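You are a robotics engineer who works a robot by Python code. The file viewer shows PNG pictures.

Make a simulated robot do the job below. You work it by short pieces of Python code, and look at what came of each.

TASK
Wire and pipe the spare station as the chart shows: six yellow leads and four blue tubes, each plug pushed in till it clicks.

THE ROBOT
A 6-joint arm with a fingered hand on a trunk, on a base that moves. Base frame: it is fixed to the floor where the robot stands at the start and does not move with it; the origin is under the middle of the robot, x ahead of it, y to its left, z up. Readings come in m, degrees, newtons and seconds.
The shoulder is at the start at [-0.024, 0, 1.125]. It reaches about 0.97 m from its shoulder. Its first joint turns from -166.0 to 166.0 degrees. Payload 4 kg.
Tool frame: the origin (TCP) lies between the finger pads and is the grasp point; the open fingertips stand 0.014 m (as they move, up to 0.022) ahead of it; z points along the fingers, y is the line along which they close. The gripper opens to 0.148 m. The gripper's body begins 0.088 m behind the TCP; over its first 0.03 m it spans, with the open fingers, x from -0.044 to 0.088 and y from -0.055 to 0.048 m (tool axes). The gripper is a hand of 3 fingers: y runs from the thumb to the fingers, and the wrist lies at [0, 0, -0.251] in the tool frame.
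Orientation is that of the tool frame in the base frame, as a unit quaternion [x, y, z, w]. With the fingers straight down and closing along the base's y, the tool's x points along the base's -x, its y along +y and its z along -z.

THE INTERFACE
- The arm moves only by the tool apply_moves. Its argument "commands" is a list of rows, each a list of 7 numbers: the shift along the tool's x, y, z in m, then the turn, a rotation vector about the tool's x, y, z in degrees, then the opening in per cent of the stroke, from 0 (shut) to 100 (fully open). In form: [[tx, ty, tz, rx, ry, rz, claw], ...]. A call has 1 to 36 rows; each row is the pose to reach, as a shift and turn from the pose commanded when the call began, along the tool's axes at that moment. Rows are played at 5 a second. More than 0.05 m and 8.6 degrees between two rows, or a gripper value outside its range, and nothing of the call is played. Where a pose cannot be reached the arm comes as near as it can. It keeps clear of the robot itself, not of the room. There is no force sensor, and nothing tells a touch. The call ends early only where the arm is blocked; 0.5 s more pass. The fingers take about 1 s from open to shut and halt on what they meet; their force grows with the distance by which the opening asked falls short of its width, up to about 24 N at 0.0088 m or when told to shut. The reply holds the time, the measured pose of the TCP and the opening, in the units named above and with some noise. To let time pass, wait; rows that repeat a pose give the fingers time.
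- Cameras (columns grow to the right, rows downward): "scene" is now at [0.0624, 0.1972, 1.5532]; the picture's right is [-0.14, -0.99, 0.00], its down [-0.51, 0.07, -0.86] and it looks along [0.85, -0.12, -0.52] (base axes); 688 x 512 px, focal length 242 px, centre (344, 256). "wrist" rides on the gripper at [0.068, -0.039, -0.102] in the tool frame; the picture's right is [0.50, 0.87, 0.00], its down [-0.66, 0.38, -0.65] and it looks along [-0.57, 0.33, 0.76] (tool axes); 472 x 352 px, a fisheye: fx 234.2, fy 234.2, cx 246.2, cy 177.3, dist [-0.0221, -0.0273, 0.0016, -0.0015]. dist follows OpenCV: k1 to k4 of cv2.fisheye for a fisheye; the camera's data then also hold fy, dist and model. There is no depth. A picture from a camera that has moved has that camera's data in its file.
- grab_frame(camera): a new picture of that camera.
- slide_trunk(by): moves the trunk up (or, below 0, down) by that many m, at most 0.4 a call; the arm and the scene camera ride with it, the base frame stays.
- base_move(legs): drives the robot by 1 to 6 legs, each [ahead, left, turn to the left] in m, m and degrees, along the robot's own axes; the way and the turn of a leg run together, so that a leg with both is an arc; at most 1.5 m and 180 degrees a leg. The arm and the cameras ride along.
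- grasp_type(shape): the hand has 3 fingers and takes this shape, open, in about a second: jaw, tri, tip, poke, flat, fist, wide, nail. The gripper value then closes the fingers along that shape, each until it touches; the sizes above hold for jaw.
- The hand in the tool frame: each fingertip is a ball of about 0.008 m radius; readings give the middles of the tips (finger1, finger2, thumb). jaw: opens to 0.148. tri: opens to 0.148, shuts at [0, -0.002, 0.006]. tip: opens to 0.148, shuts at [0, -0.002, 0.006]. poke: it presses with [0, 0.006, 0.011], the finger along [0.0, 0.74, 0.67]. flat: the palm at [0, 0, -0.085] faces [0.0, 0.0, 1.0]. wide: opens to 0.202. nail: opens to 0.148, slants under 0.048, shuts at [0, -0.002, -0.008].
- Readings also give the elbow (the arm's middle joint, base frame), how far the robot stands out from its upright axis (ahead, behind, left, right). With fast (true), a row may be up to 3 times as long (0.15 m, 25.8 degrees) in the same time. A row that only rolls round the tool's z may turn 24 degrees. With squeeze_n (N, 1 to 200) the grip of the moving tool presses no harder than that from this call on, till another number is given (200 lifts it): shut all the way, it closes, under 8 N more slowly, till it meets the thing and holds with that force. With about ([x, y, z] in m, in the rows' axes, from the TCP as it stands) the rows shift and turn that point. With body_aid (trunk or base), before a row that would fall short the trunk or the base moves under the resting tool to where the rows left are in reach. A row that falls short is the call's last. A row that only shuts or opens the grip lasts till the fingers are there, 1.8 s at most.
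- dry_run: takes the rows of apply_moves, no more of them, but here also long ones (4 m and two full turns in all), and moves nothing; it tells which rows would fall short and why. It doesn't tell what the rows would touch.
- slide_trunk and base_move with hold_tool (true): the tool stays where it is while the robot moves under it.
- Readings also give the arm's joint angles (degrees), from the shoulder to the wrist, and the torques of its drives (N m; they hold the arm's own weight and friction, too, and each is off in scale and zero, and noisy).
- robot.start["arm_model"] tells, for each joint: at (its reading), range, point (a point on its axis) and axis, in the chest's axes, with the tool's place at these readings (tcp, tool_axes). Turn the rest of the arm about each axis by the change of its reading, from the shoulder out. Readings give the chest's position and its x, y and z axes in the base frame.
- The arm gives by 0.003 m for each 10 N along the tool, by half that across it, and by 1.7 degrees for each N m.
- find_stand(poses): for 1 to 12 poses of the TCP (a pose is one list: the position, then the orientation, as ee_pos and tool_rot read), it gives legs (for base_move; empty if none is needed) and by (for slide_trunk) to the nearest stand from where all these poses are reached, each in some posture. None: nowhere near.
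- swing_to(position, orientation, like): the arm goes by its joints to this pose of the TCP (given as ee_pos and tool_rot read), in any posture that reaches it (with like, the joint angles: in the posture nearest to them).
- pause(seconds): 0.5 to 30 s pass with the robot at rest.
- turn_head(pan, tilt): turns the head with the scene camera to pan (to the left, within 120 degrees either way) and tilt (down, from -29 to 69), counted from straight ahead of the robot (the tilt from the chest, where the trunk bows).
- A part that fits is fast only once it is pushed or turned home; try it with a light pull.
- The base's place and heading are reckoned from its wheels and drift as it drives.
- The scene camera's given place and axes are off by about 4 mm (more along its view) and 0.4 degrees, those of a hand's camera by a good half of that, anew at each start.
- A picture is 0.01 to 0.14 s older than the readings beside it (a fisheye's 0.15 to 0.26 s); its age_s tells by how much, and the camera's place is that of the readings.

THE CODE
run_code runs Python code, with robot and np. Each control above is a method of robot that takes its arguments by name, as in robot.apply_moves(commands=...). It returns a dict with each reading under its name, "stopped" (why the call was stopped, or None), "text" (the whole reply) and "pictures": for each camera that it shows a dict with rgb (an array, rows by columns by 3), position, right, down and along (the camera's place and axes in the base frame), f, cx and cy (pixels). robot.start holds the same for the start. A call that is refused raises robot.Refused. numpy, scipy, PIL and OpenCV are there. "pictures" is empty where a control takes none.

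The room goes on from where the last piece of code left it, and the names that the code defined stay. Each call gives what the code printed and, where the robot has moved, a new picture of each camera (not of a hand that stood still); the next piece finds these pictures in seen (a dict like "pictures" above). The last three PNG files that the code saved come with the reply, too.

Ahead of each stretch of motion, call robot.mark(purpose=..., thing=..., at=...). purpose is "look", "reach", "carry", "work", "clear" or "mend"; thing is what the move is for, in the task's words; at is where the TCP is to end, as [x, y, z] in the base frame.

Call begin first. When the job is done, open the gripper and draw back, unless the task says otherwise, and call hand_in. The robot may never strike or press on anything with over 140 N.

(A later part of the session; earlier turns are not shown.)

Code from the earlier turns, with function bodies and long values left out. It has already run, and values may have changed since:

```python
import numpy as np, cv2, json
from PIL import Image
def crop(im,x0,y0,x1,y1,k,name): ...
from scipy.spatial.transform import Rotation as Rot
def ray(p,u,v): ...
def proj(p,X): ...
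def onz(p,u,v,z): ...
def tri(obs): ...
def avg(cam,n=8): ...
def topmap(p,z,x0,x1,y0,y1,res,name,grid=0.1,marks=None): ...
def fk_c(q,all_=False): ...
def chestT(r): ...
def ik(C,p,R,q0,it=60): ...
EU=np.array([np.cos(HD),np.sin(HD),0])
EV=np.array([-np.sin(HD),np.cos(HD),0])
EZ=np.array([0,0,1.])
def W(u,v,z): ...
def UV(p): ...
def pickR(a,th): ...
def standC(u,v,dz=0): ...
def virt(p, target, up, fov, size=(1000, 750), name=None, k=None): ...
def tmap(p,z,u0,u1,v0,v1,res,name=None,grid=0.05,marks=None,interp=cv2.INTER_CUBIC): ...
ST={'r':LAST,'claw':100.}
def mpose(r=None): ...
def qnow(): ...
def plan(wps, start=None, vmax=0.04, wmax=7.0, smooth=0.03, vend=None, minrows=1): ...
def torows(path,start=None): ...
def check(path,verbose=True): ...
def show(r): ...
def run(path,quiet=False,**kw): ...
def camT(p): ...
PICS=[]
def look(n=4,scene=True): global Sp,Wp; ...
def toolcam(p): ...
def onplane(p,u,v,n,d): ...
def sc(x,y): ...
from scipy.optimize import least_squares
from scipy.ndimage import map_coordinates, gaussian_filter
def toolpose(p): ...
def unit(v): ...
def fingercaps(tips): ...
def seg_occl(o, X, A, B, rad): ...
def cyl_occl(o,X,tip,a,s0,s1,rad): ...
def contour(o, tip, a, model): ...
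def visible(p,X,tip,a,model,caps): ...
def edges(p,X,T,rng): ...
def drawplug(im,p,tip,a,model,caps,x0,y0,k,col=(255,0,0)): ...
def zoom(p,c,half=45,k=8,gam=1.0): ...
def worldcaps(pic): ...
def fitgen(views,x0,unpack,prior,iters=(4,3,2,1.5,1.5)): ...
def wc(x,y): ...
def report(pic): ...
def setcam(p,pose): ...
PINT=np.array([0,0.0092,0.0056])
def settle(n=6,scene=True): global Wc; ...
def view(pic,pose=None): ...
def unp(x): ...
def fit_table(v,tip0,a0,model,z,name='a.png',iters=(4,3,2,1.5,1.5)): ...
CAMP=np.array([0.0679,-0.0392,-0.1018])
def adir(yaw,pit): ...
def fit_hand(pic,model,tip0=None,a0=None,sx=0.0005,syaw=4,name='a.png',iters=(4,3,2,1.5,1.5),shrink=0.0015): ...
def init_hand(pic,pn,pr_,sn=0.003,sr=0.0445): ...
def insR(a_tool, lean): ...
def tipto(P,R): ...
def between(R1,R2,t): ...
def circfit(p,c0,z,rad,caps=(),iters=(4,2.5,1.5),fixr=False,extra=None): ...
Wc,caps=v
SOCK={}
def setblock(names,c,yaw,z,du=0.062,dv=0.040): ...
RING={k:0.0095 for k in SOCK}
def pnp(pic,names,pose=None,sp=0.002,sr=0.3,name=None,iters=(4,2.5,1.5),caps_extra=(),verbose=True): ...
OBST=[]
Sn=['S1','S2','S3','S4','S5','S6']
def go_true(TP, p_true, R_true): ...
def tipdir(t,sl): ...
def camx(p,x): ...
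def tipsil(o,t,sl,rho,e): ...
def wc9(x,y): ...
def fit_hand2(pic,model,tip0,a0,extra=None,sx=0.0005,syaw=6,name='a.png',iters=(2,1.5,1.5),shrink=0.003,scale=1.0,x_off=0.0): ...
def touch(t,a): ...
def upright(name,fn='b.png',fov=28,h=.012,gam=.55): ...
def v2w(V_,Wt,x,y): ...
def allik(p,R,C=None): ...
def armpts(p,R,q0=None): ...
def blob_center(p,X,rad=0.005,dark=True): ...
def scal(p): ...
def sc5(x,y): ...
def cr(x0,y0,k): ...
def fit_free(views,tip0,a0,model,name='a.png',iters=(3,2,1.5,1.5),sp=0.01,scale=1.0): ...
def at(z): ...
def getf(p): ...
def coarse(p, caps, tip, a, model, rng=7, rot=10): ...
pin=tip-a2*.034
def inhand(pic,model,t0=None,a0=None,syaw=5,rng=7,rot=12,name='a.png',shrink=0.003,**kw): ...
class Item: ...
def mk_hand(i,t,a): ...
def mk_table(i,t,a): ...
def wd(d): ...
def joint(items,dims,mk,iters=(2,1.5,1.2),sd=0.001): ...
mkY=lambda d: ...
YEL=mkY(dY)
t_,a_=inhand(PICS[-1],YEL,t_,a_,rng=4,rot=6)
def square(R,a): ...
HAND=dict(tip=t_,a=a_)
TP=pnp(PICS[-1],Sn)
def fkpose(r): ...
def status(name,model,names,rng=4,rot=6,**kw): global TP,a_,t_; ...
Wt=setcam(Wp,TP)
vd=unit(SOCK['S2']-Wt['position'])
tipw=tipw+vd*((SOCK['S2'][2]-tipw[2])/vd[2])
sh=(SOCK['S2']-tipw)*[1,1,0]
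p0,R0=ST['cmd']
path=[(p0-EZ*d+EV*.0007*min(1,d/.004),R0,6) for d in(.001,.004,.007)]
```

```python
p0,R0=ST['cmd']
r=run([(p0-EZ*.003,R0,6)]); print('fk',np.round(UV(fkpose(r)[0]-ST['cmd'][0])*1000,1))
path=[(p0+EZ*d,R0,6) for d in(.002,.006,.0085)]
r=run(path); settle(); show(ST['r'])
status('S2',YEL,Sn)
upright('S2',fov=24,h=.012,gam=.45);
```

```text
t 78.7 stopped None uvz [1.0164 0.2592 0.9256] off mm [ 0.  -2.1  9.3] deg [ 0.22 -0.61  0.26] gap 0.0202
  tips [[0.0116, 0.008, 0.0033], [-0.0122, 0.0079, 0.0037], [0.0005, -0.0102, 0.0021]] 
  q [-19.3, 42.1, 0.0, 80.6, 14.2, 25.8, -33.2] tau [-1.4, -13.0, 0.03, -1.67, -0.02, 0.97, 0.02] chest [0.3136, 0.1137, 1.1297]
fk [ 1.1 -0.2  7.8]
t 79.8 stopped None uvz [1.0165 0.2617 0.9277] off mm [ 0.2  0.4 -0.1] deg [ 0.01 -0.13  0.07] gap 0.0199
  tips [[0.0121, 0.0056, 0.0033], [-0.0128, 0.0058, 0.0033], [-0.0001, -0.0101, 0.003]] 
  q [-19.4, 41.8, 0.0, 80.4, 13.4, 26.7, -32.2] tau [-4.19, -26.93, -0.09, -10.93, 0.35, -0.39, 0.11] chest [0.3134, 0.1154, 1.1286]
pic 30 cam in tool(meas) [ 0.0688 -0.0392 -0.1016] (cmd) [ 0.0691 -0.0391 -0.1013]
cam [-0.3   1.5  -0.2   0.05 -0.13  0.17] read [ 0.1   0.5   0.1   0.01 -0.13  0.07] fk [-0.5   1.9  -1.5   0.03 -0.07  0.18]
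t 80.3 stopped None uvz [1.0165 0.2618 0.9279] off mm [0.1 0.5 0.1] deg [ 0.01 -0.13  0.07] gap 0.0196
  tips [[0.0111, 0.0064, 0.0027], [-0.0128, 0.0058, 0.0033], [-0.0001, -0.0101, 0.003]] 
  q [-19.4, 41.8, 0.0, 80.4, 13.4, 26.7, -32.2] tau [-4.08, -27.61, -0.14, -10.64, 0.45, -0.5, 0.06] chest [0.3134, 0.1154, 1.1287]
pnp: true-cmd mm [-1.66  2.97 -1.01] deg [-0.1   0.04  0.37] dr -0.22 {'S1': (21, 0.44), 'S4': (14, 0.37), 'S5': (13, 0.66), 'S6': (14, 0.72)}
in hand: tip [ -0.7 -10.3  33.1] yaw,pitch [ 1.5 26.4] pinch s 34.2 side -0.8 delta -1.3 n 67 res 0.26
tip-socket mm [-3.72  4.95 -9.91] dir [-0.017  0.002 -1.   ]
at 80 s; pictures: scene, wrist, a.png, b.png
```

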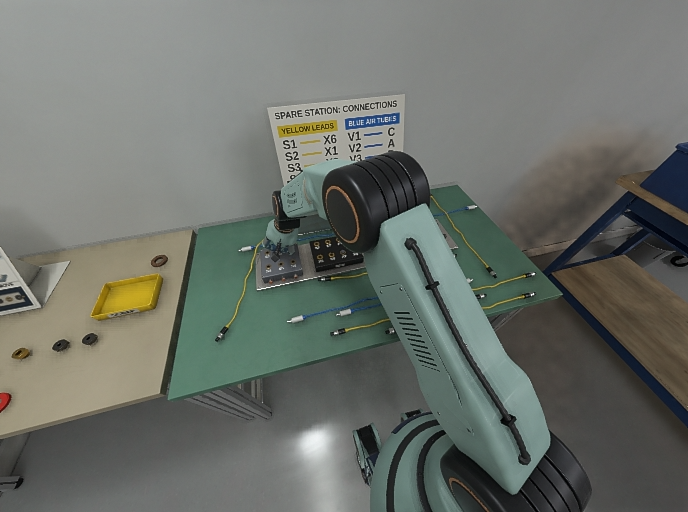

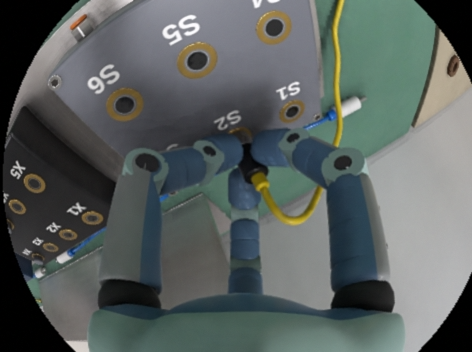

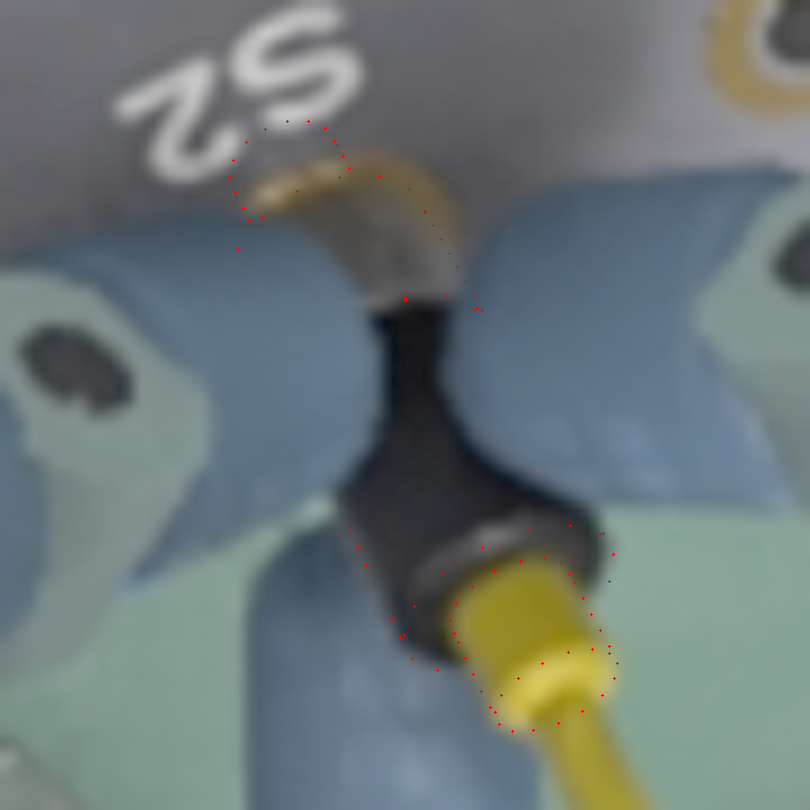

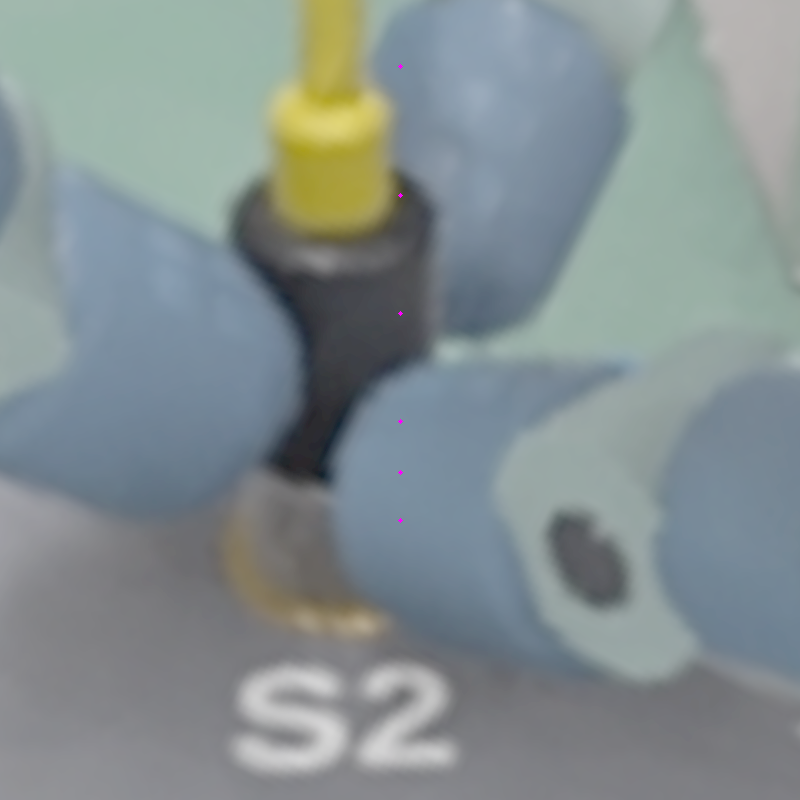

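```python
def brass(p):
    im=getf(p); R,G,B=im[...,0],im[...,1],im[...,2]; s=R+G+B+15
    return np.clip((R-B)/s/0.12,0,1)*np.clip(1-np.maximum(0,(R-B)/s-0.30)/0.08,0,1)*(R>G)
def pnp_init(pic,names,pose,rng=0.006):
    p=setcam(pic['W'],pose); m=brass(p); an=np.radians(np.arange(0,360,20)); D=np.cos(an)[:,None]*EU+np.sin(an)[:,None]*EV
    Xi=np.vstack([SOCK[k]+(RING[k]-.0018)*D for k in names]); Xo=np.vstack([SOCK[k]+r_*D for k in names for r_ in(RING[k]+.002,.003)])
    best=(-9,None); g=np.arange(-rng,rng+1e-9,.001)
    for dz in np.arange(-.004,.0121,.001):
        sh=np.array([W(a,b,dz) for a in g for b in g])
        def sm(X):
            uv=proj(p,X[None]-sh[:,None]); return map_coordinates(m,[uv[...,1],uv[...,0]],order=1,mode='constant').mean(1)
        sc_=sm(Xi)-sm(Xo); j=sc_.argmax()
        if sc_[j]>best[0]: best=(sc_[j],sh[j])
    return pose[0]+best[1],pose[1]
def locate(pic,names,**kw):
    R=toolpose(pic['W'])[1]; R=between(R,fkpose(pic['r'])[1],.5)
    return pnp(pic,names,pose=pnp_init(pic,names,(pic['cmd'][0],R)),sp=0.004,iters=(2.5,1.5,1.2),**kw)
BIAS=1.0
def status(name,model,names,rng=4,rot=6,**kw):
    global TP,t_,a_,HAND
    TP=locate(PICS[-1],names)
    t_,a_=inhand(PICS[-1],model,t_,a_,rng=rng,rot=rot,**kw)
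    HAND=dict(tip=CAMP+(t_-CAMP)*BIAS,a=a_)
    print('tip-socket mm',np.round(UV(TP[0]+TP[1]@HAND['tip']-SOCK[name])*1000,2),'dir',np.round(UV(TP[1]@a_),3))
for i in(27,28,29,30):
    T=locate(PICS[i],Sn,verbose=i==30); tt,aa=inhand(PICS[i],YEL,t_,a_,rng=4,rot=6,name=None)
    for b in(1,1.017): print('  ',b,np.round(UV(T[0]+T[1]@(CAMP+(tt-CAMP)*b)-SOCK['S2'])*1000,2),np.round(UV(T[1]@aa),3))
Sc=scal(Sp); tmap(Sc,.8665,.66,1.12,.16,.60,.0005,'a.png',grid=.02);
```

```text
in hand: tip [-1.2 -8.7 33. ] yaw,pitch [-0.6 23.6] pinch s 33.0 side -0.6 delta -2.7 n 70 res 0.27
   1 [-0.85  0.43  0.37] [ 0.052  0.014 -0.999]
   1.017 [ 1.06  0.47 -1.44] [ 0.052  0.014 -0.999]
in hand: tip [ 0.1 -8.3 32.5] yaw,pitch [ 1.8 24.7] pinch s 33.1 side -0.6 delta -2.7 n 68 res 0.21
   1 [-0.94  1.26 -3.45] [ 0.015  0.036 -0.999]
   1.017 [ 0.96  1.32 -5.24] [ 0.015  0.036 -0.999]
in hand: tip [-0.3 -9.7 31.6] yaw,pitch [ 1.4 26.9] pinch s 33.0 side -0.8 delta -3.0 n 71 res 0.24
   1 [-1.93  0.24 -8.84] [-0.012  0.006 -1.   ]
   1.017 [ -0.04   0.28 -10.63] [-0.012  0.006 -1.   ]
pnp: true-cmd mm [ 0.21 -1.69 -0.24] deg [ 0.27 -0.25  0.31] dr -0.02 {'S1': (36, 0.23), 'S2': (6, 0.24), 'S4': (36, 0.08), 'S5': (36, 0.08), 'S6': (36, 0.17)}
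in hand: tip [ -0.7 -10.2  33. ] yaw,pitch [ 1.5 26.2] pinch s 34.1 side -0.7 delta -1.4 n 66 res 0.27
   1 [-1.69  0.56 -9.04] [-0.01   0.011 -1.   ]
   1.017 [  0.19   0.59 -10.86] [-0.01   0.011 -1.   ]
at 80 s; pictures: a.png
```

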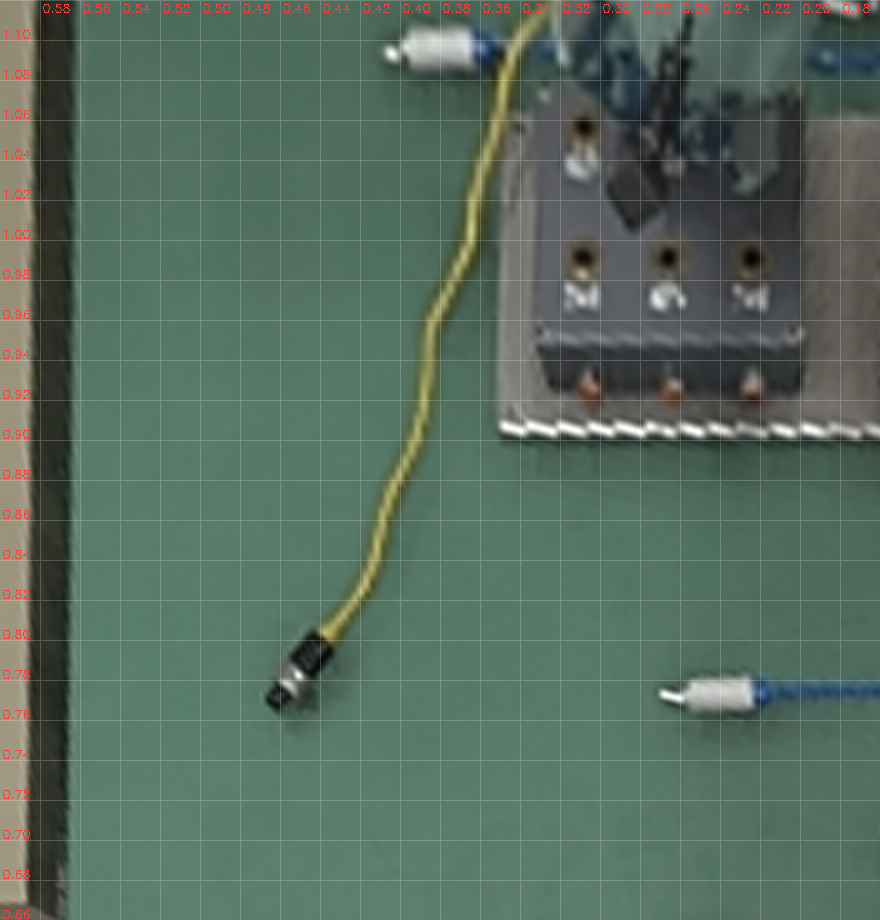

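```python
BIAS=1.014; TH=48
def release(open_=22,dz=-.002,back=.05):
    p0,R0=ST['cmd']; p1=p0+EZ*dz
    return [(p1,R0,14),(p1,R0,open_)],p1,R0
def approach(tip,hd,up=.030,back=.022,s=.034,th=None):
    a=wd(hd); R=pickR(a,th or TH); pin=W(tip[0],tip[1],.8685)-a*s
    return pin-R@PINT+EZ*up-a*back,R
def chain(first,wps,**kw):
    c0=ST['claw']; ST['claw']=first[-1][2]
    out=first+plan(wps,start=first[-1][:2],**kw); ST['claw']=c0; return out
first,p1,R0=release()
pre,Rp=approach((.767,.465),141.5)
wps=[(p1-R0[:,2]*.055+wd(220)*.02,R0,24),(W(.86,.33,1.02),between(R0,Rp,.6),24),(pre+EZ*.03-wd(141.5)*.01,Rp,24),(pre,Rp,24)]
path=chain(first,wps,vmax=.035,wmax=7.5); check(path)
robot.mark(purpose="clear",thing="yellow plug in S2",at=[float(x) for x in path[6][0]])
r=run(path[:7],quiet=True) if False else None
robot.mark(purpose="reach",thing="second plug of the yellow lead for S2-X1",at=[float(x) for x in pre])
r=run(path); settle(4)
def see_table(tip,hd,model,z=.8665,rng=12,rot=14):
    v=view(PICS[-1]); t0,a0=coarse(*v,W(tip[0],tip[1],z),wd(hd),model,rng,rot)
    A=onz(v[0],*proj(v[0],t0),z); B=onz(v[0],*proj(v[0],t0-a0*.048),z)
    return fit_table(v,A,unit(A-B),model,z,iters=(2.5,2,1.5))
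tip,a=see_table((.767,.465),141.5,YEL)
crop(Sp['rgb'],190,200,390,370,5,'b.png')
```

```text
rows 21 max err 0.0 end q [-28.  61.  56.  40.  82.  52.] min [-28.  32.  55.   8.  27. -34.] max [-18.  61.  89.  40.  85.  53.] max step [ 2.  4.  4.  4.  7. 10.]
t 85.3 stopped None uvz [0.8098 0.4318 0.9088] off mm [ 0.5  0.4 -0.3] deg [-0.05 -0.19  0.12] gap 0.0363
  tips [[0.0229, 0.0133, 0.0061], [-0.0224, 0.0129, 0.0064], [0.0002, -0.0261, 0.0065]] 
  q [-28.2, 60.7, 0.0, 55.7, 40.0, 82.0, 51.9] tau [-3.13, -28.48, 0.01, -8.79, 0.59, 0.59, -0.02] chest [0.3129, 0.1154, 1.1287]
pic 31 cam in tool(meas) [ 0.0688 -0.0401 -0.1034] (cmd) [ 0.0694 -0.0408 -0.1035]
cam [ 1.4   1.    2.    0.03 -0.19  0.04] read [ 0.6   0.5   0.1  -0.02 -0.29  0.09] fk [ 0.1   1.1  -0.    0.04 -0.22  0.04]
tip [0.7604 0.4653 0.8665] dir 146.7 n 88 res 0.26
at 86 s; pictures: scene, wrist, a.png, b.png
```

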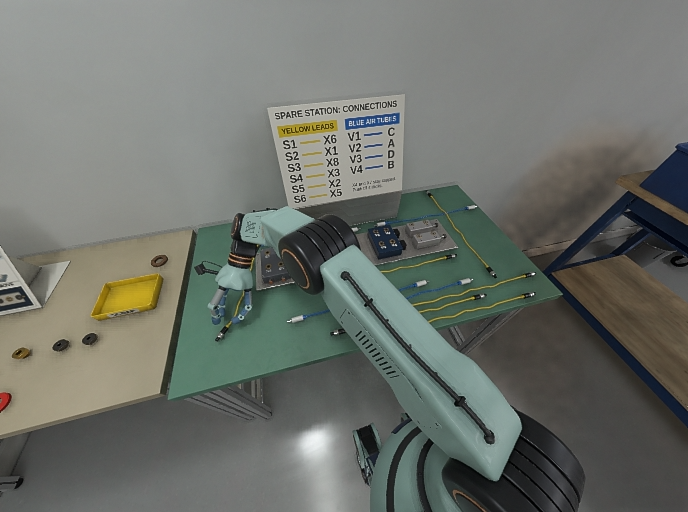

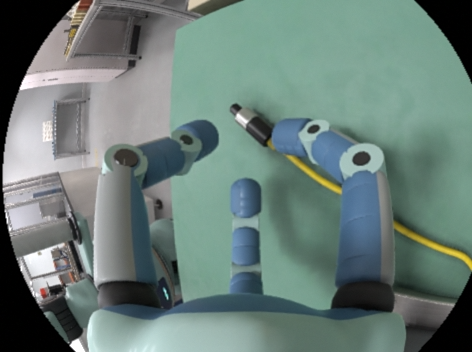

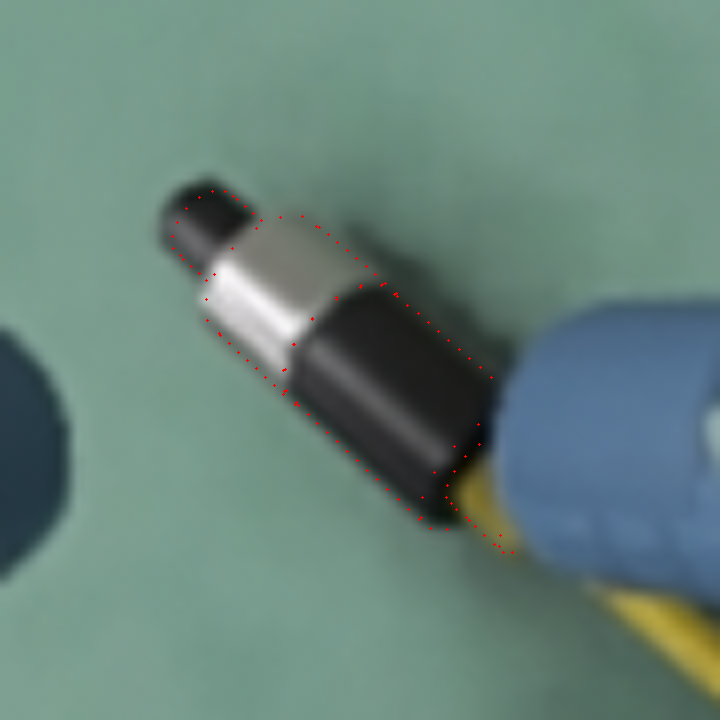

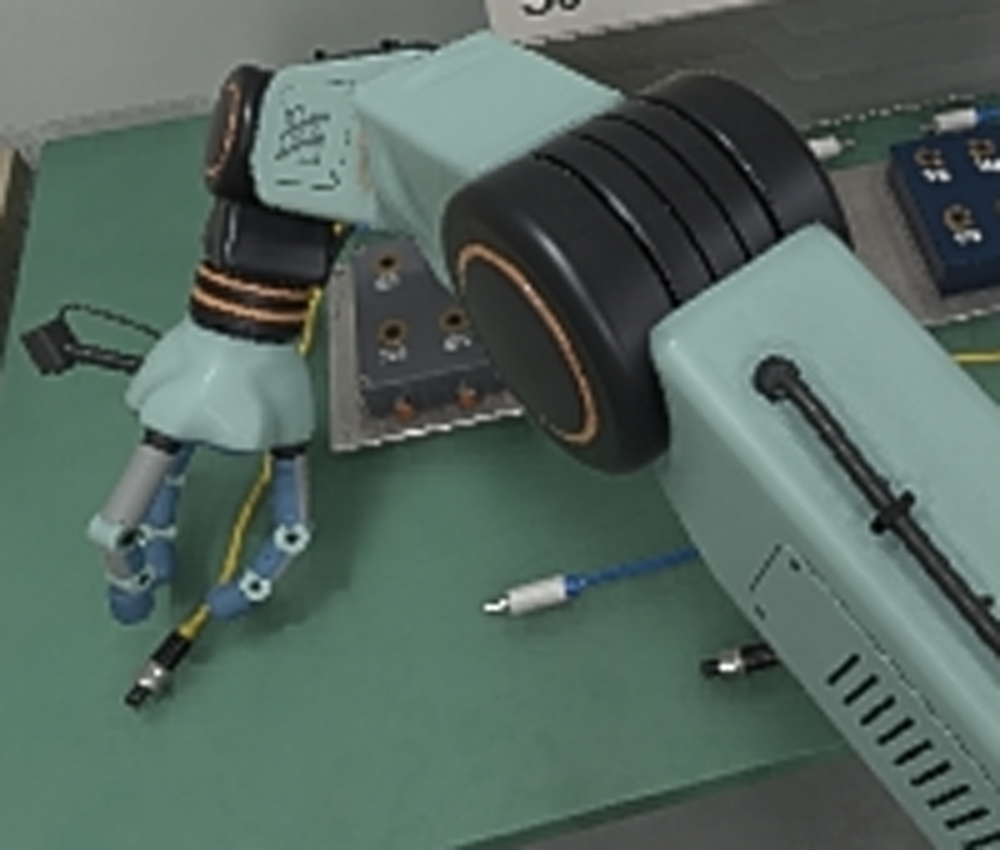

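```python
v=view(PICS[-1]); Sc=scal(Sp)
t1,a1=fit_free([v],tip,a,YEL,iters=(2.5,2,1.5),name=None)
t1,a1=fit_free([v,(Sc,[])],tip,a,YEL,iters=(2,1.5,1.2))
d=np.array([blob_center(Sp,SOCK[k])-proj(Sp,SOCK[k]) for k in('S1','S4')]); print(d,Sp['position'],PICS[20]['S']['position'])
```

```text
tip [0.7621 0.4661 0.8706] rear [0.7896 0.4464 0.867 ] heading 144.4 slope 6.1 n 86 res 0.19
tip [0.7616 0.4661 0.8701] rear [0.7891 0.4464 0.8664] heading 144.4 slope 6.2 n 153 res 0.23
[[-0.16727374 -0.44212133]
 [-0.12679909 -0.55531798]] [0.3442 0.3278 1.5251] [0.3442 0.3279 1.5251]
at 86 s; pictures: a.png
```

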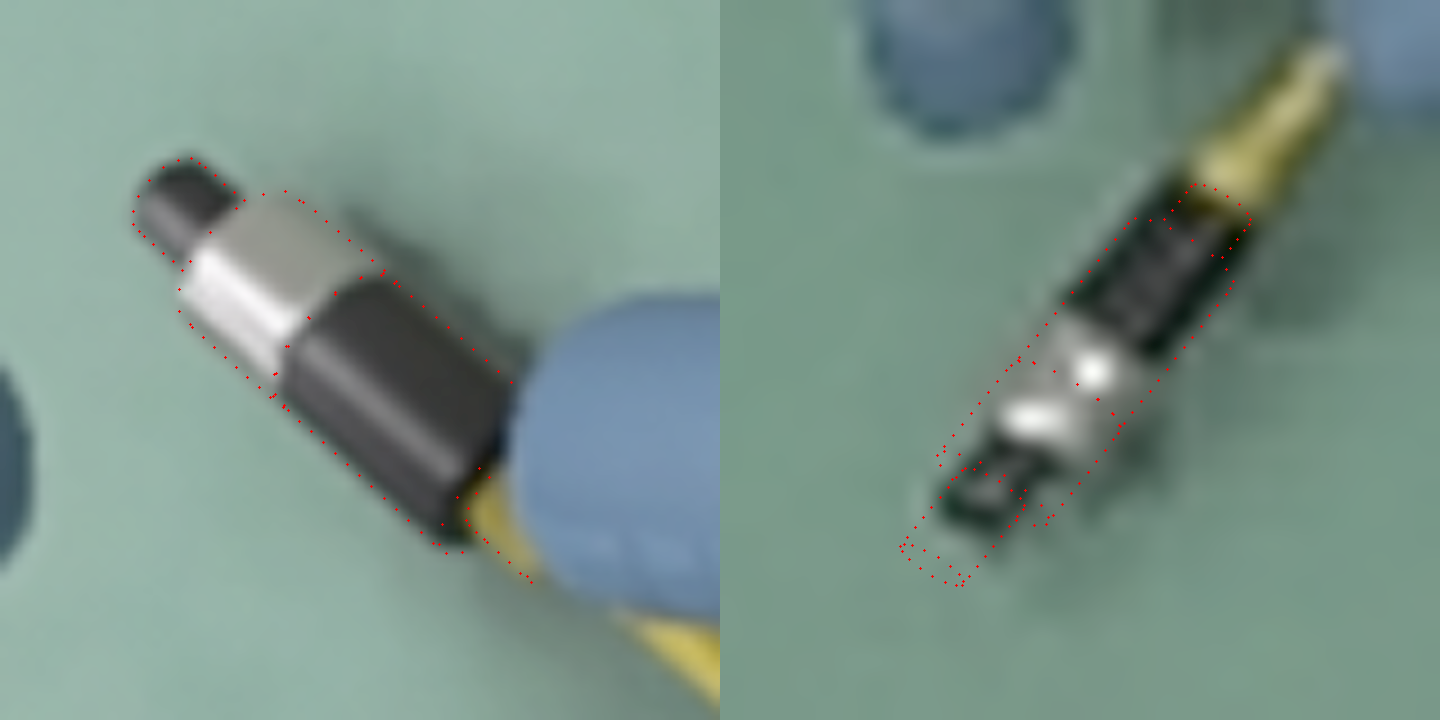

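```python
def pick(tip,a,s=.034,th=None,dz=0.,op=24,cl=10,what='plug',sq=7,model=None):
    global Rp,pin,t_,a_
    ah=unit(a*[1,1,0]); Rp=pickR(ah,th or TH); pin=tip-a*s; pin[2]=0
    at=lambda z: pin+EZ*(z+dz)-Rp@PINT
    path=plan([(at(.886)-ah*.006,Rp,op),(at(.8735),Rp,op)],vmax=0.014,wmax=5,smooth=.008)
    path+=[(at(z),Rp,c) for z,c in((.8705,op),(.8683,cl+(op-cl)*.57),(.8665,cl+3),(.8650,cl),(.8642,cl))]
    check(path); r=run(path,squeeze_n=sq,quiet=True); settle(4,False); show(ST['r'])
    if model: t_,a_=inhand(PICS[-1],model)
pick(t1,a1,model=YEL)
```

```text
rows 10 max err 0.0 end q [-30.  64.  55.  40.  80.  50.] min [-30.  61.  55.  40.  80.  50.] max [-29.  64.  56.  40.  82.  52.] max step [1. 1. 0. 0. 1. 0.]
pic 32 cam in tool(meas) [ 0.0689 -0.0407 -0.1017] (cmd) [ 0.0681 -0.041  -0.103 ]
cam [ 0.1   0.9   1.9   0.1  -0.16 -0.27] read [ 0.5  -0.7   0.8   0.06 -0.23 -0.18] fk [-0.3   0.6   0.    0.05 -0.21 -0.32]
t 88.8 stopped None uvz [0.7879 0.4468 0.8756] off mm [ 0.5 -0.7  0.8] deg [ 0.06 -0.23 -0.18] gap 0.0162
  tips [[0.014, 0.0066, 0.0044], [-0.0128, 0.0056, 0.0047], [0.0005, -0.0123, 0.0041]] 
  q [-30.4, 63.6, 0.0, 56.0, 39.9, 79.7, 49.8] tau [-2.52, -27.03, -0.31, -7.53, 0.35, 0.51, 0.04] chest [0.3129, 0.1152, 1.1287]
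in hand: tip [ -1.9 -14.4  28.5] yaw,pitch [-3.8 40.4] pinch s 31.6 side -0.4 delta -0.2 n 60 res 0.13
at 89 s; pictures: scene, wrist, a.png
```

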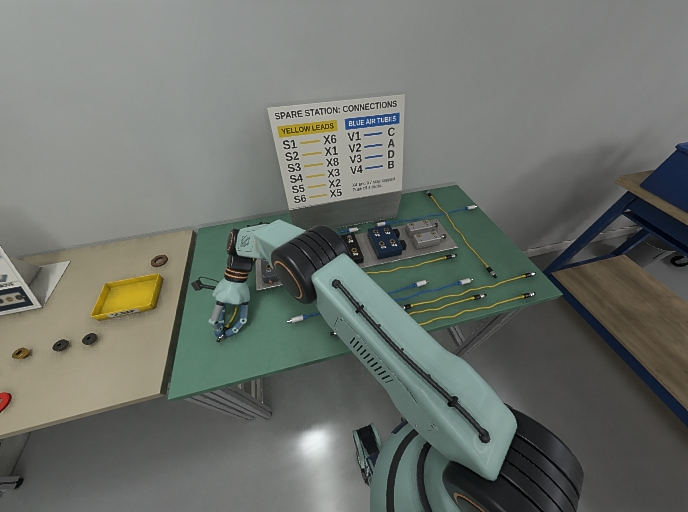

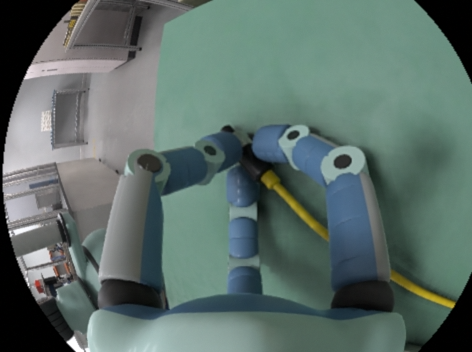

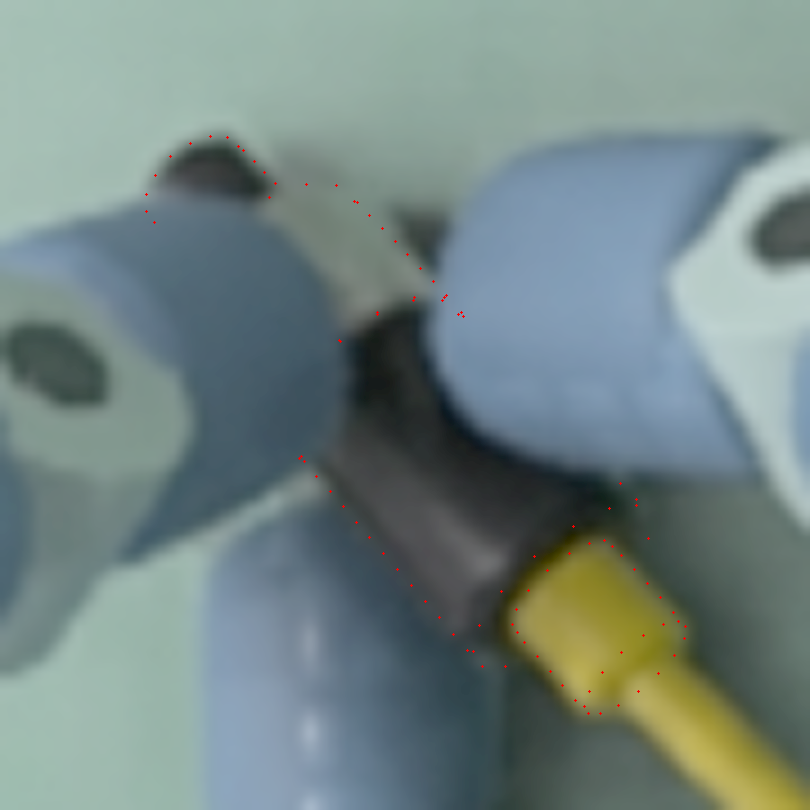

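```python
def blockfit(views,names,c,yaw,z,skip=(),du=0.062,dv=0.040,ring=.0095,free_d=False,iters=(3,2,1.5)):
    flat=[k for row in names for k in row if k not in skip]; an=np.radians(np.arange(0,360,10))
    D=np.cos(an)[:,None]*EU+np.sin(an)[:,None]*EV; T=np.vstack([-np.sin(an)[:,None]*EU+np.cos(an)[:,None]*EV]*len(flat))
    def pts(x):
        setblock(names,x[:2],x[3]*20,x[2],x[5],x[6]); return np.vstack([SOCK[k]+x[4]*D for k in flat])
    x0=np.r_[c,z,yaw/20,ring,du,dv]; x=x0.copy()
    for rng in iters:
        obs=[]; X=pts(x)
        for p,caps in views:
            v=np.ones(len(X),bool)
            for A,B,rd in caps+OBST: v&=~seg_occl(p['position'],X,A,B,rd+0.001)
            uv=proj(p,X); v&=(uv[:,0]>3)&(uv[:,0]<468)&(uv[:,1]>3)&(uv[:,1]<348)&(np.hypot(uv[:,0]-246,uv[:,1]-177)<232)&~((uv[:,1]>292)&(uv[:,0]>85)&(uv[:,0]<408))
            e,nr,ok,gm=edges(p,X,T,rng); obs.append((p,v&ok,e,nr))
        def f(x):
            X=pts(x); r_=np.concatenate([((proj(p,X)-e)*nr).sum(1)[m]/.4 for p,m,e,nr in obs])
            return np.r_[np.sign(r_)*np.sqrt(np.log1p(r_**2)),(x-x0)/np.r_[.005,.005,.005,.0003,.001,(.003,.003) if free_d else (.00002,.00002)]]
        s=least_squares(f,x,x_scale=1e-3); x=s.x
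    pts(x)
    for k in flat: RING[k]=x[4]
    print('centre',np.round(x[:3],4),'yaw',round(x[3]*20,4),'ring',round(x[4]*1000,2),'du,dv',np.round(x[5:]*1000,2),'n',len(s.fun),'med',round(float(np.median(np.abs(s.fun))),2))
    return x
XN=[['X1','X2','X3','X4'],['X5','X6','X7','X8']]; Xn=['X1','X2','X3','X5','X6','X8']
vs=[view(PICS[i],locate(PICS[i],Sn,verbose=False)) for i in(14,25,27,30)]
for vv in vs[:2]: print([np.round(proj(vv[0],W(1.022,.133,.8975)),1)])
A=tmap(vs[0][0],.8975,.92,1.06,-.02,.18,.0004,None,grid=.02);B=tmap(vs[1][0],.8975,.92,1.06,-.02,.18,.0004,None,grid=.02)
x=blockfit(vs,XN,(0.9912,0.0732),-.007,.8975,skip=('X4','X7'))
B2=tmap(vs[1][0],x[2],.92,1.06,-.02,.18,.0004,None,grid=.02,marks=[UV(SOCK[k]) for k in Xn])
Image.fromarray(np.hstack([A,B,B2])).save('a.png')
```

```text
[array([147.1, 201.5])]
[array([ 90.3, 191.3])]
centre [0.9905 0.0719 0.8987] yaw -0.0087 ring 9.79 du,dv [62. 40.] n 582 med 0.31
at 89 s; pictures: a.png
```

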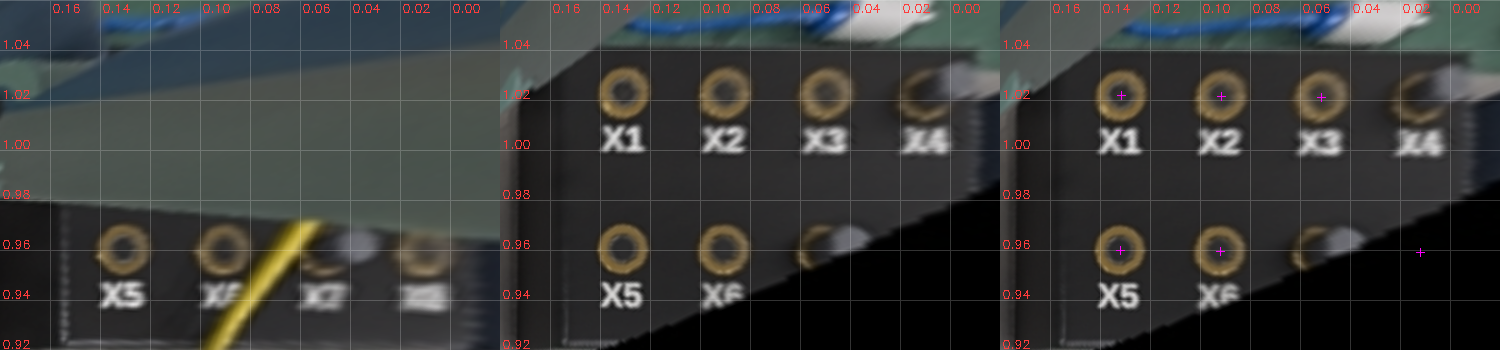

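```python
p0,R0=ST['cmd']
HAND=dict(tip=np.array([-.001,-.012,.032]),a=adir(0,np.radians(30))); Ri=insR(HAND['a'],215)
end=tipto(SOCK['X1']+EZ*.022,Ri)
robot.mark(purpose="carry",thing="yellow lead's second plug to X1",at=[float(x) for x in end])
r=run([(p0+EZ*d,R0,c) for d,c in((.003,10),(.009,7))],quiet=True)
p1=ST['cmd'][0]; ST['claw']=5
wps=[(p1+EZ*.05+EU*.01,between(R0,Ri,.1),5),(W(.93,.36,1.10),between(R0,Ri,.6),5),(W(1.04,.24,1.13),between(R0,Ri,.95),5),(W(1.05,.15,1.04),Ri,5),(end+EZ*.02,Ri,5),(end,Ri,5)]
path=plan(wps,vmax=.035,wmax=7.5,smooth=.04); check(path)
r=run(path,squeeze_n=16); settle()
t_,a_=HAND['tip'],HAND['a']
status('X1',YEL,Xn,rng=8,rot=14)
upright('X1',fov=36,h=.025);
```

```text
rows 22 max err 0.0 end q [ -6.  34.  92.  35.  24. -58.] min [-32.  31.  48.   5.  24. -58.] max [-6. 61. 92. 38. 83. 50.] max step [3. 3. 5. 4. 6. 9.]
t 94.5 stopped None uvz [1.0175 0.1296 0.9552] off mm [0.6 0.4 0.8] deg [-0.12  0.4  -0.21] gap 0.0155
  tips [[0.0128, 0.0059, 0.0047], [-0.0113, 0.006, 0.0043], [0.0002, -0.0091, 0.0035]] 
  q [-6.3, 33.8, 0.0, 91.8, 33.8, 24.1, -57.2] tau [-0.62, -23.06, -0.22, -9.12, 0.09, -0.25, 0.09] chest [0.313, 0.1154, 1.1287]
pic 33 cam in tool(meas) [ 0.0698 -0.0403 -0.103 ] (cmd) [ 0.0699 -0.0381 -0.1038]
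cam [-1.7   1.2   1.6  -0.12  0.36 -0.15] read [ 0.6   0.4   1.1  -0.12  0.4  -0.21] fk [-1.    0.7  -0.3  -0.16  0.32 -0.15]
pnp: true-cmd mm [-0.3  -1.99  1.67] deg [ 0.24  0.28 -0.05] dr -0.17 {'X1': (36, 0.07), 'X2': (30, 0.18), 'X5': (36, 0.07), 'X6': (36, 0.07), 'X8': (36, 0.07)}
in hand: tip [ -1.4 -11.   31.1] yaw,pitch [-2.  34.7] pinch s 31.1 side -0.6 delta 1.7 n 59 res 0.15
tip-socket mm [ 1.68 -2.04 23.54] dir [-0.052 -0.071 -0.996]
at 95 s; pictures: scene, wrist, a.png, b.png
```

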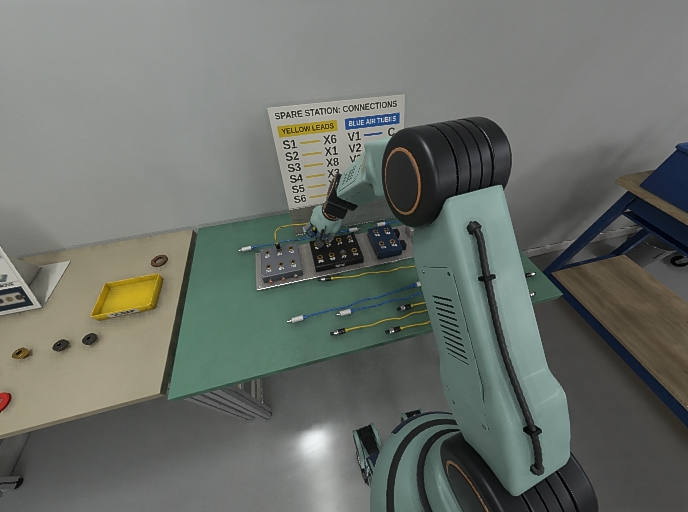

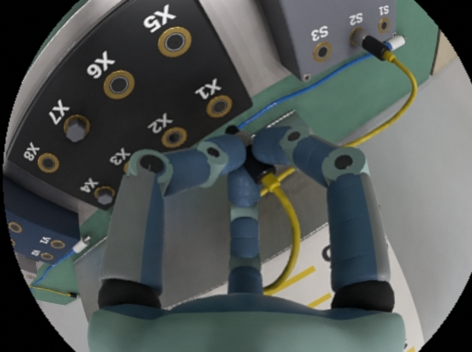

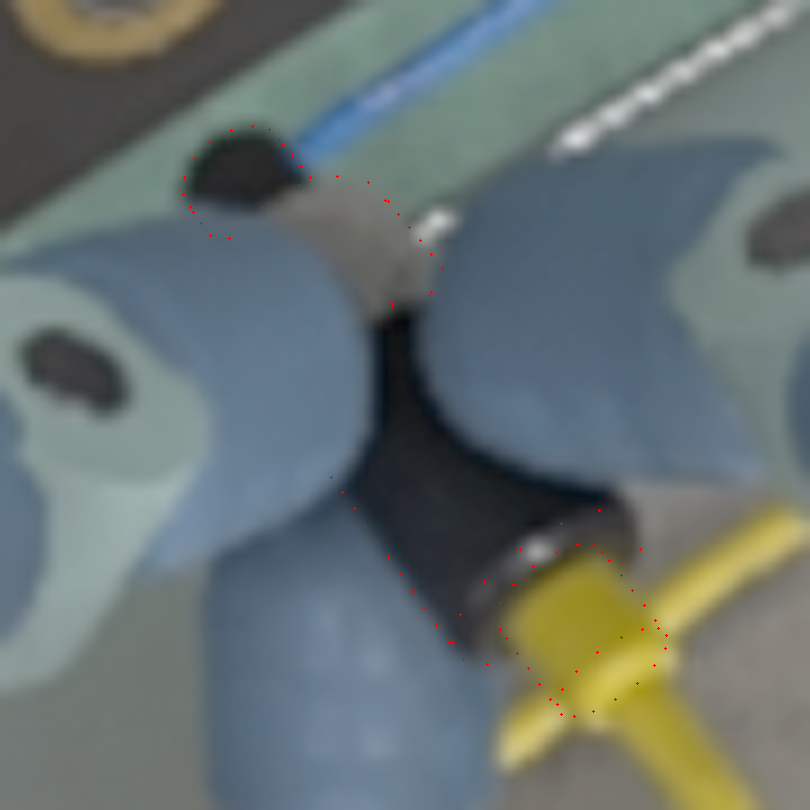

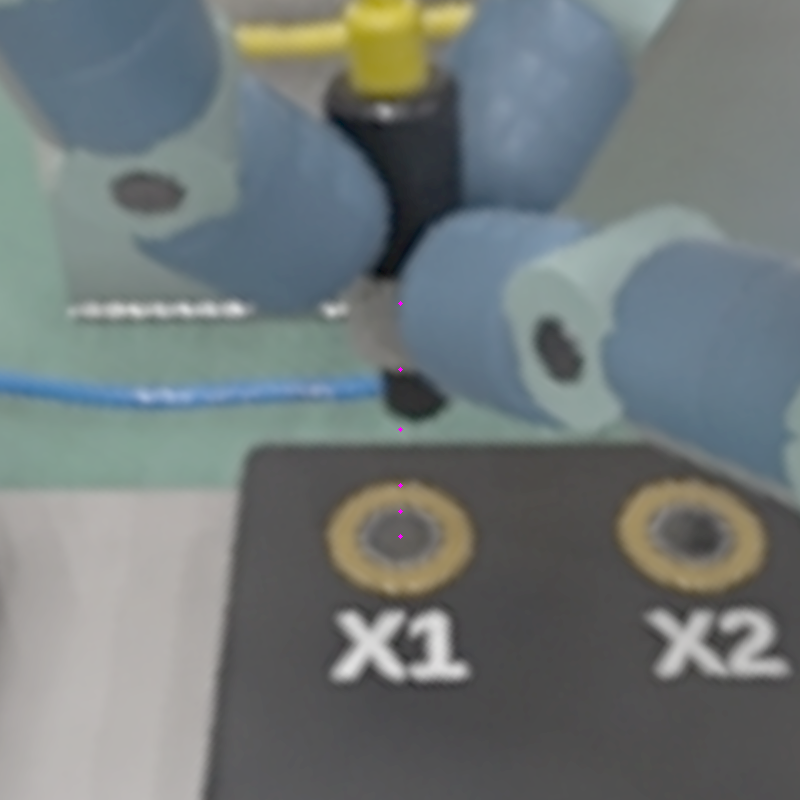

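```python
def enter(name,model,names,depth=.004,top=None,show_=True):
    Rw=square(TP[1],HAND['a']); h=(TP[0]+TP[1]@HAND['tip']-SOCK[name])[2]; c=ST['claw']
    robot.mark(purpose="work",thing="plug into "+name,at=[float(x) for x in tipto(SOCK[name]-EZ*.01,Rw)])
    g=lambda d:(*go_true(TP,tipto(SOCK[name]+EZ*d,Rw),Rw),c)
    path=plan([g(.006)],vmax=.009,wmax=3)+[g(d) for d in(.0025,0,-depth*.55,-depth)]
    r=run(path,quiet=True); TAU0=None; settle(4,False); show(ST['r'])
    status(name,model,names)
    upright(name,fov=22,h=.010,gam=.45)
enter('X1',YEL,Xn)
```

```text
pic 34 cam in tool(meas) [ 0.0691 -0.0407 -0.1014] (cmd) [ 0.0682 -0.0389 -0.1029]
cam [-0.6  -0.2   0.9  -0.28  0.1   0.04] read [ 1.   -0.6   2.1  -0.24  0.08  0.06] fk [ 0.3   1.    1.   -0.27  0.08  0.01]
t 97.5 stopped None uvz [1.0145 0.1283 0.9283] off mm [ 1.  -0.6  2.1] deg [-0.24  0.08  0.06] gap 0.0073
  tips [[0.0106, 0.0059, 0.006], [-0.0098, 0.0051, 0.007], [-0.0002, -0.0112, 0.006]] 
  q [-4.8, 35.8, 0.0, 95.9, 59.1, 20.2, -83.0] tau [-0.51, -22.93, 0.03, -8.17, 0.19, -0.02, 0.05] chest [0.3129, 0.1154, 1.1287]
pnp: true-cmd mm [ 0.43 -2.16  1.48] deg [0.08 0.14 0.16] dr -0.19 {'X1': (18, 0.17), 'X5': (36, 0.07), 'X6': (36, 0.08), 'X8': (36, 0.08)}
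in hand: tip [ -1.4 -12.3  32.2] yaw,pitch [-3.3 42.9] pinch s 31.0 side 0.0 delta 4.5 n 26 res 0.14
tip-socket mm [ 0.44 -0.36 -5.89] dir [-0.101 -0.104 -0.989]
at 98 s; pictures: scene, wrist, a.png, b.png
```

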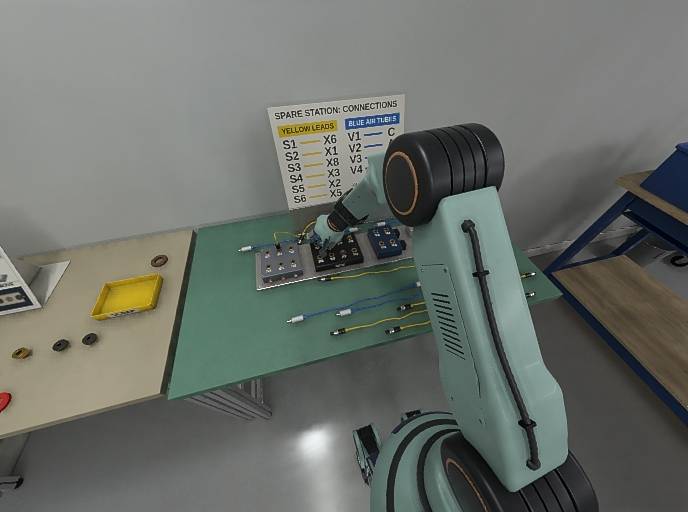

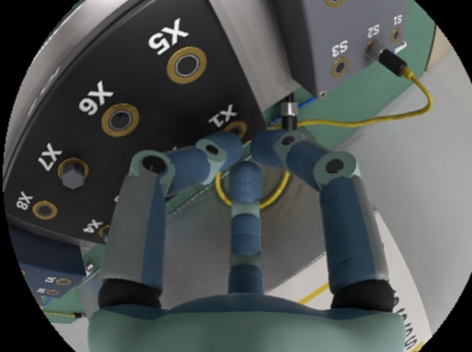

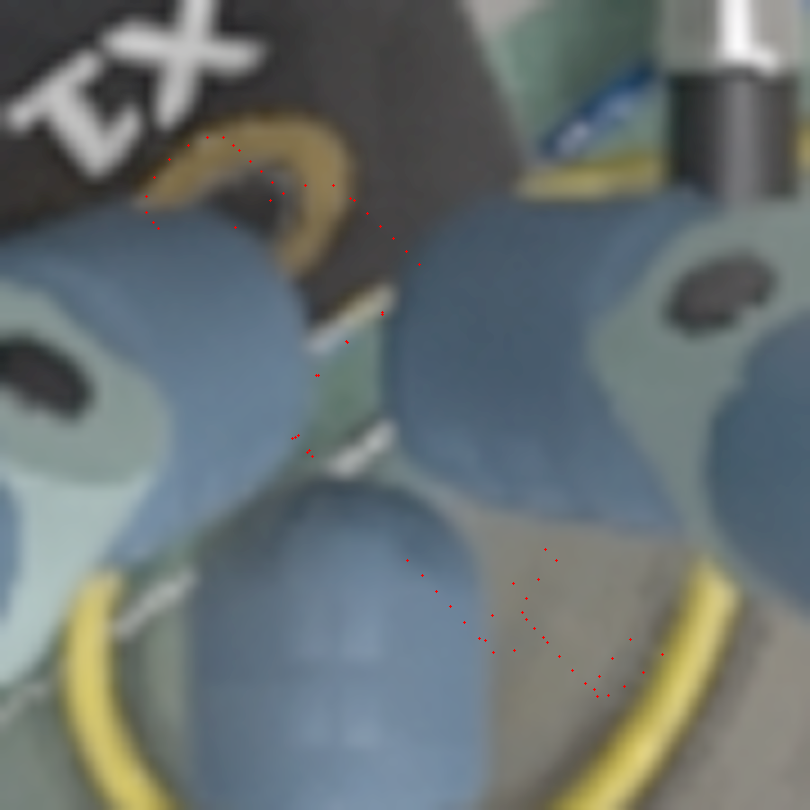

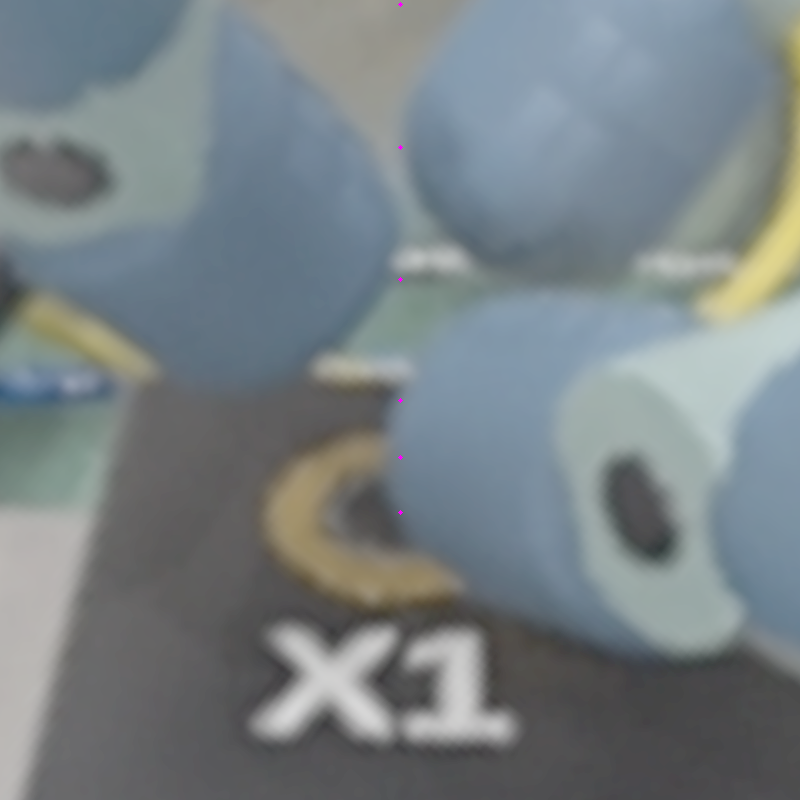

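```python
p0,R0=ST['cmd']
Rv=pickR(wd(200),0)@Rot.from_rotvec([np.radians(-15),0,0]).as_matrix(); print(np.round(UV(Rv.T),2))
end=W(.96,.12,1.04)
wps=[(p0-R0[:,2]*.04,R0,20),(end,between(R0,Rv,.6),30)]
path=plan(wps,vmax=.03,wmax=6); check(path)
robot.mark(purpose="mend",thing="the yellow plug that sprang out",at=[float(x) for x in end])
r=run(path); settle(4)
virt(Wc,W(1.06,.16,.89),EZ,70,(1300,900),'a.png')
crop(Sp['rgb'],230,190,400,300,7,'b.png')
```

```text
[[-0.34  0.94  0.  ]
 [ 0.91  0.33  0.26]
 [ 0.24  0.09 -0.97]]
rows 7 max err 0.0 end q [ -9.  21.  96.  12.  34. -26.] min [ -9.  21.  96.  12.  21. -84.] max [ -4.  34. 100.  60.  34. -26.] max step [ 1.  4.  2. 15.  4. 18.]
t 99.4 stopped None uvz [0.9608 0.1204 1.0426] off mm [0.8 0.4 2.6] deg [ 0.03 -0.02 -0.02] gap 0.0443
  tips [[0.0257, 0.0146, 0.0057], [-0.0267, 0.0145, 0.006], [-0.0005, -0.0302, 0.0057]] 
  q [-8.7, 20.7, 0.0, 96.4, 12.0, 34.4, -26.1] tau [-0.48, -19.19, 0.02, -9.76, 0.16, -0.38, 0.0] chest [0.3129, 0.1153, 1.1287]
pic 35 cam in tool(meas) [ 0.069  -0.0397 -0.0995] (cmd) [ 0.0692 -0.0378 -0.1013]
cam [ 0.9   2.1   0.1   0.18 -0.04  0.02] read [ 1.    0.6   2.4   0.03 -0.02 -0.02] fk [-0.1   1.4  -0.2   0.03  0.03  0.03]
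at 100 s; pictures: scene, wrist, a.png, b.png
```

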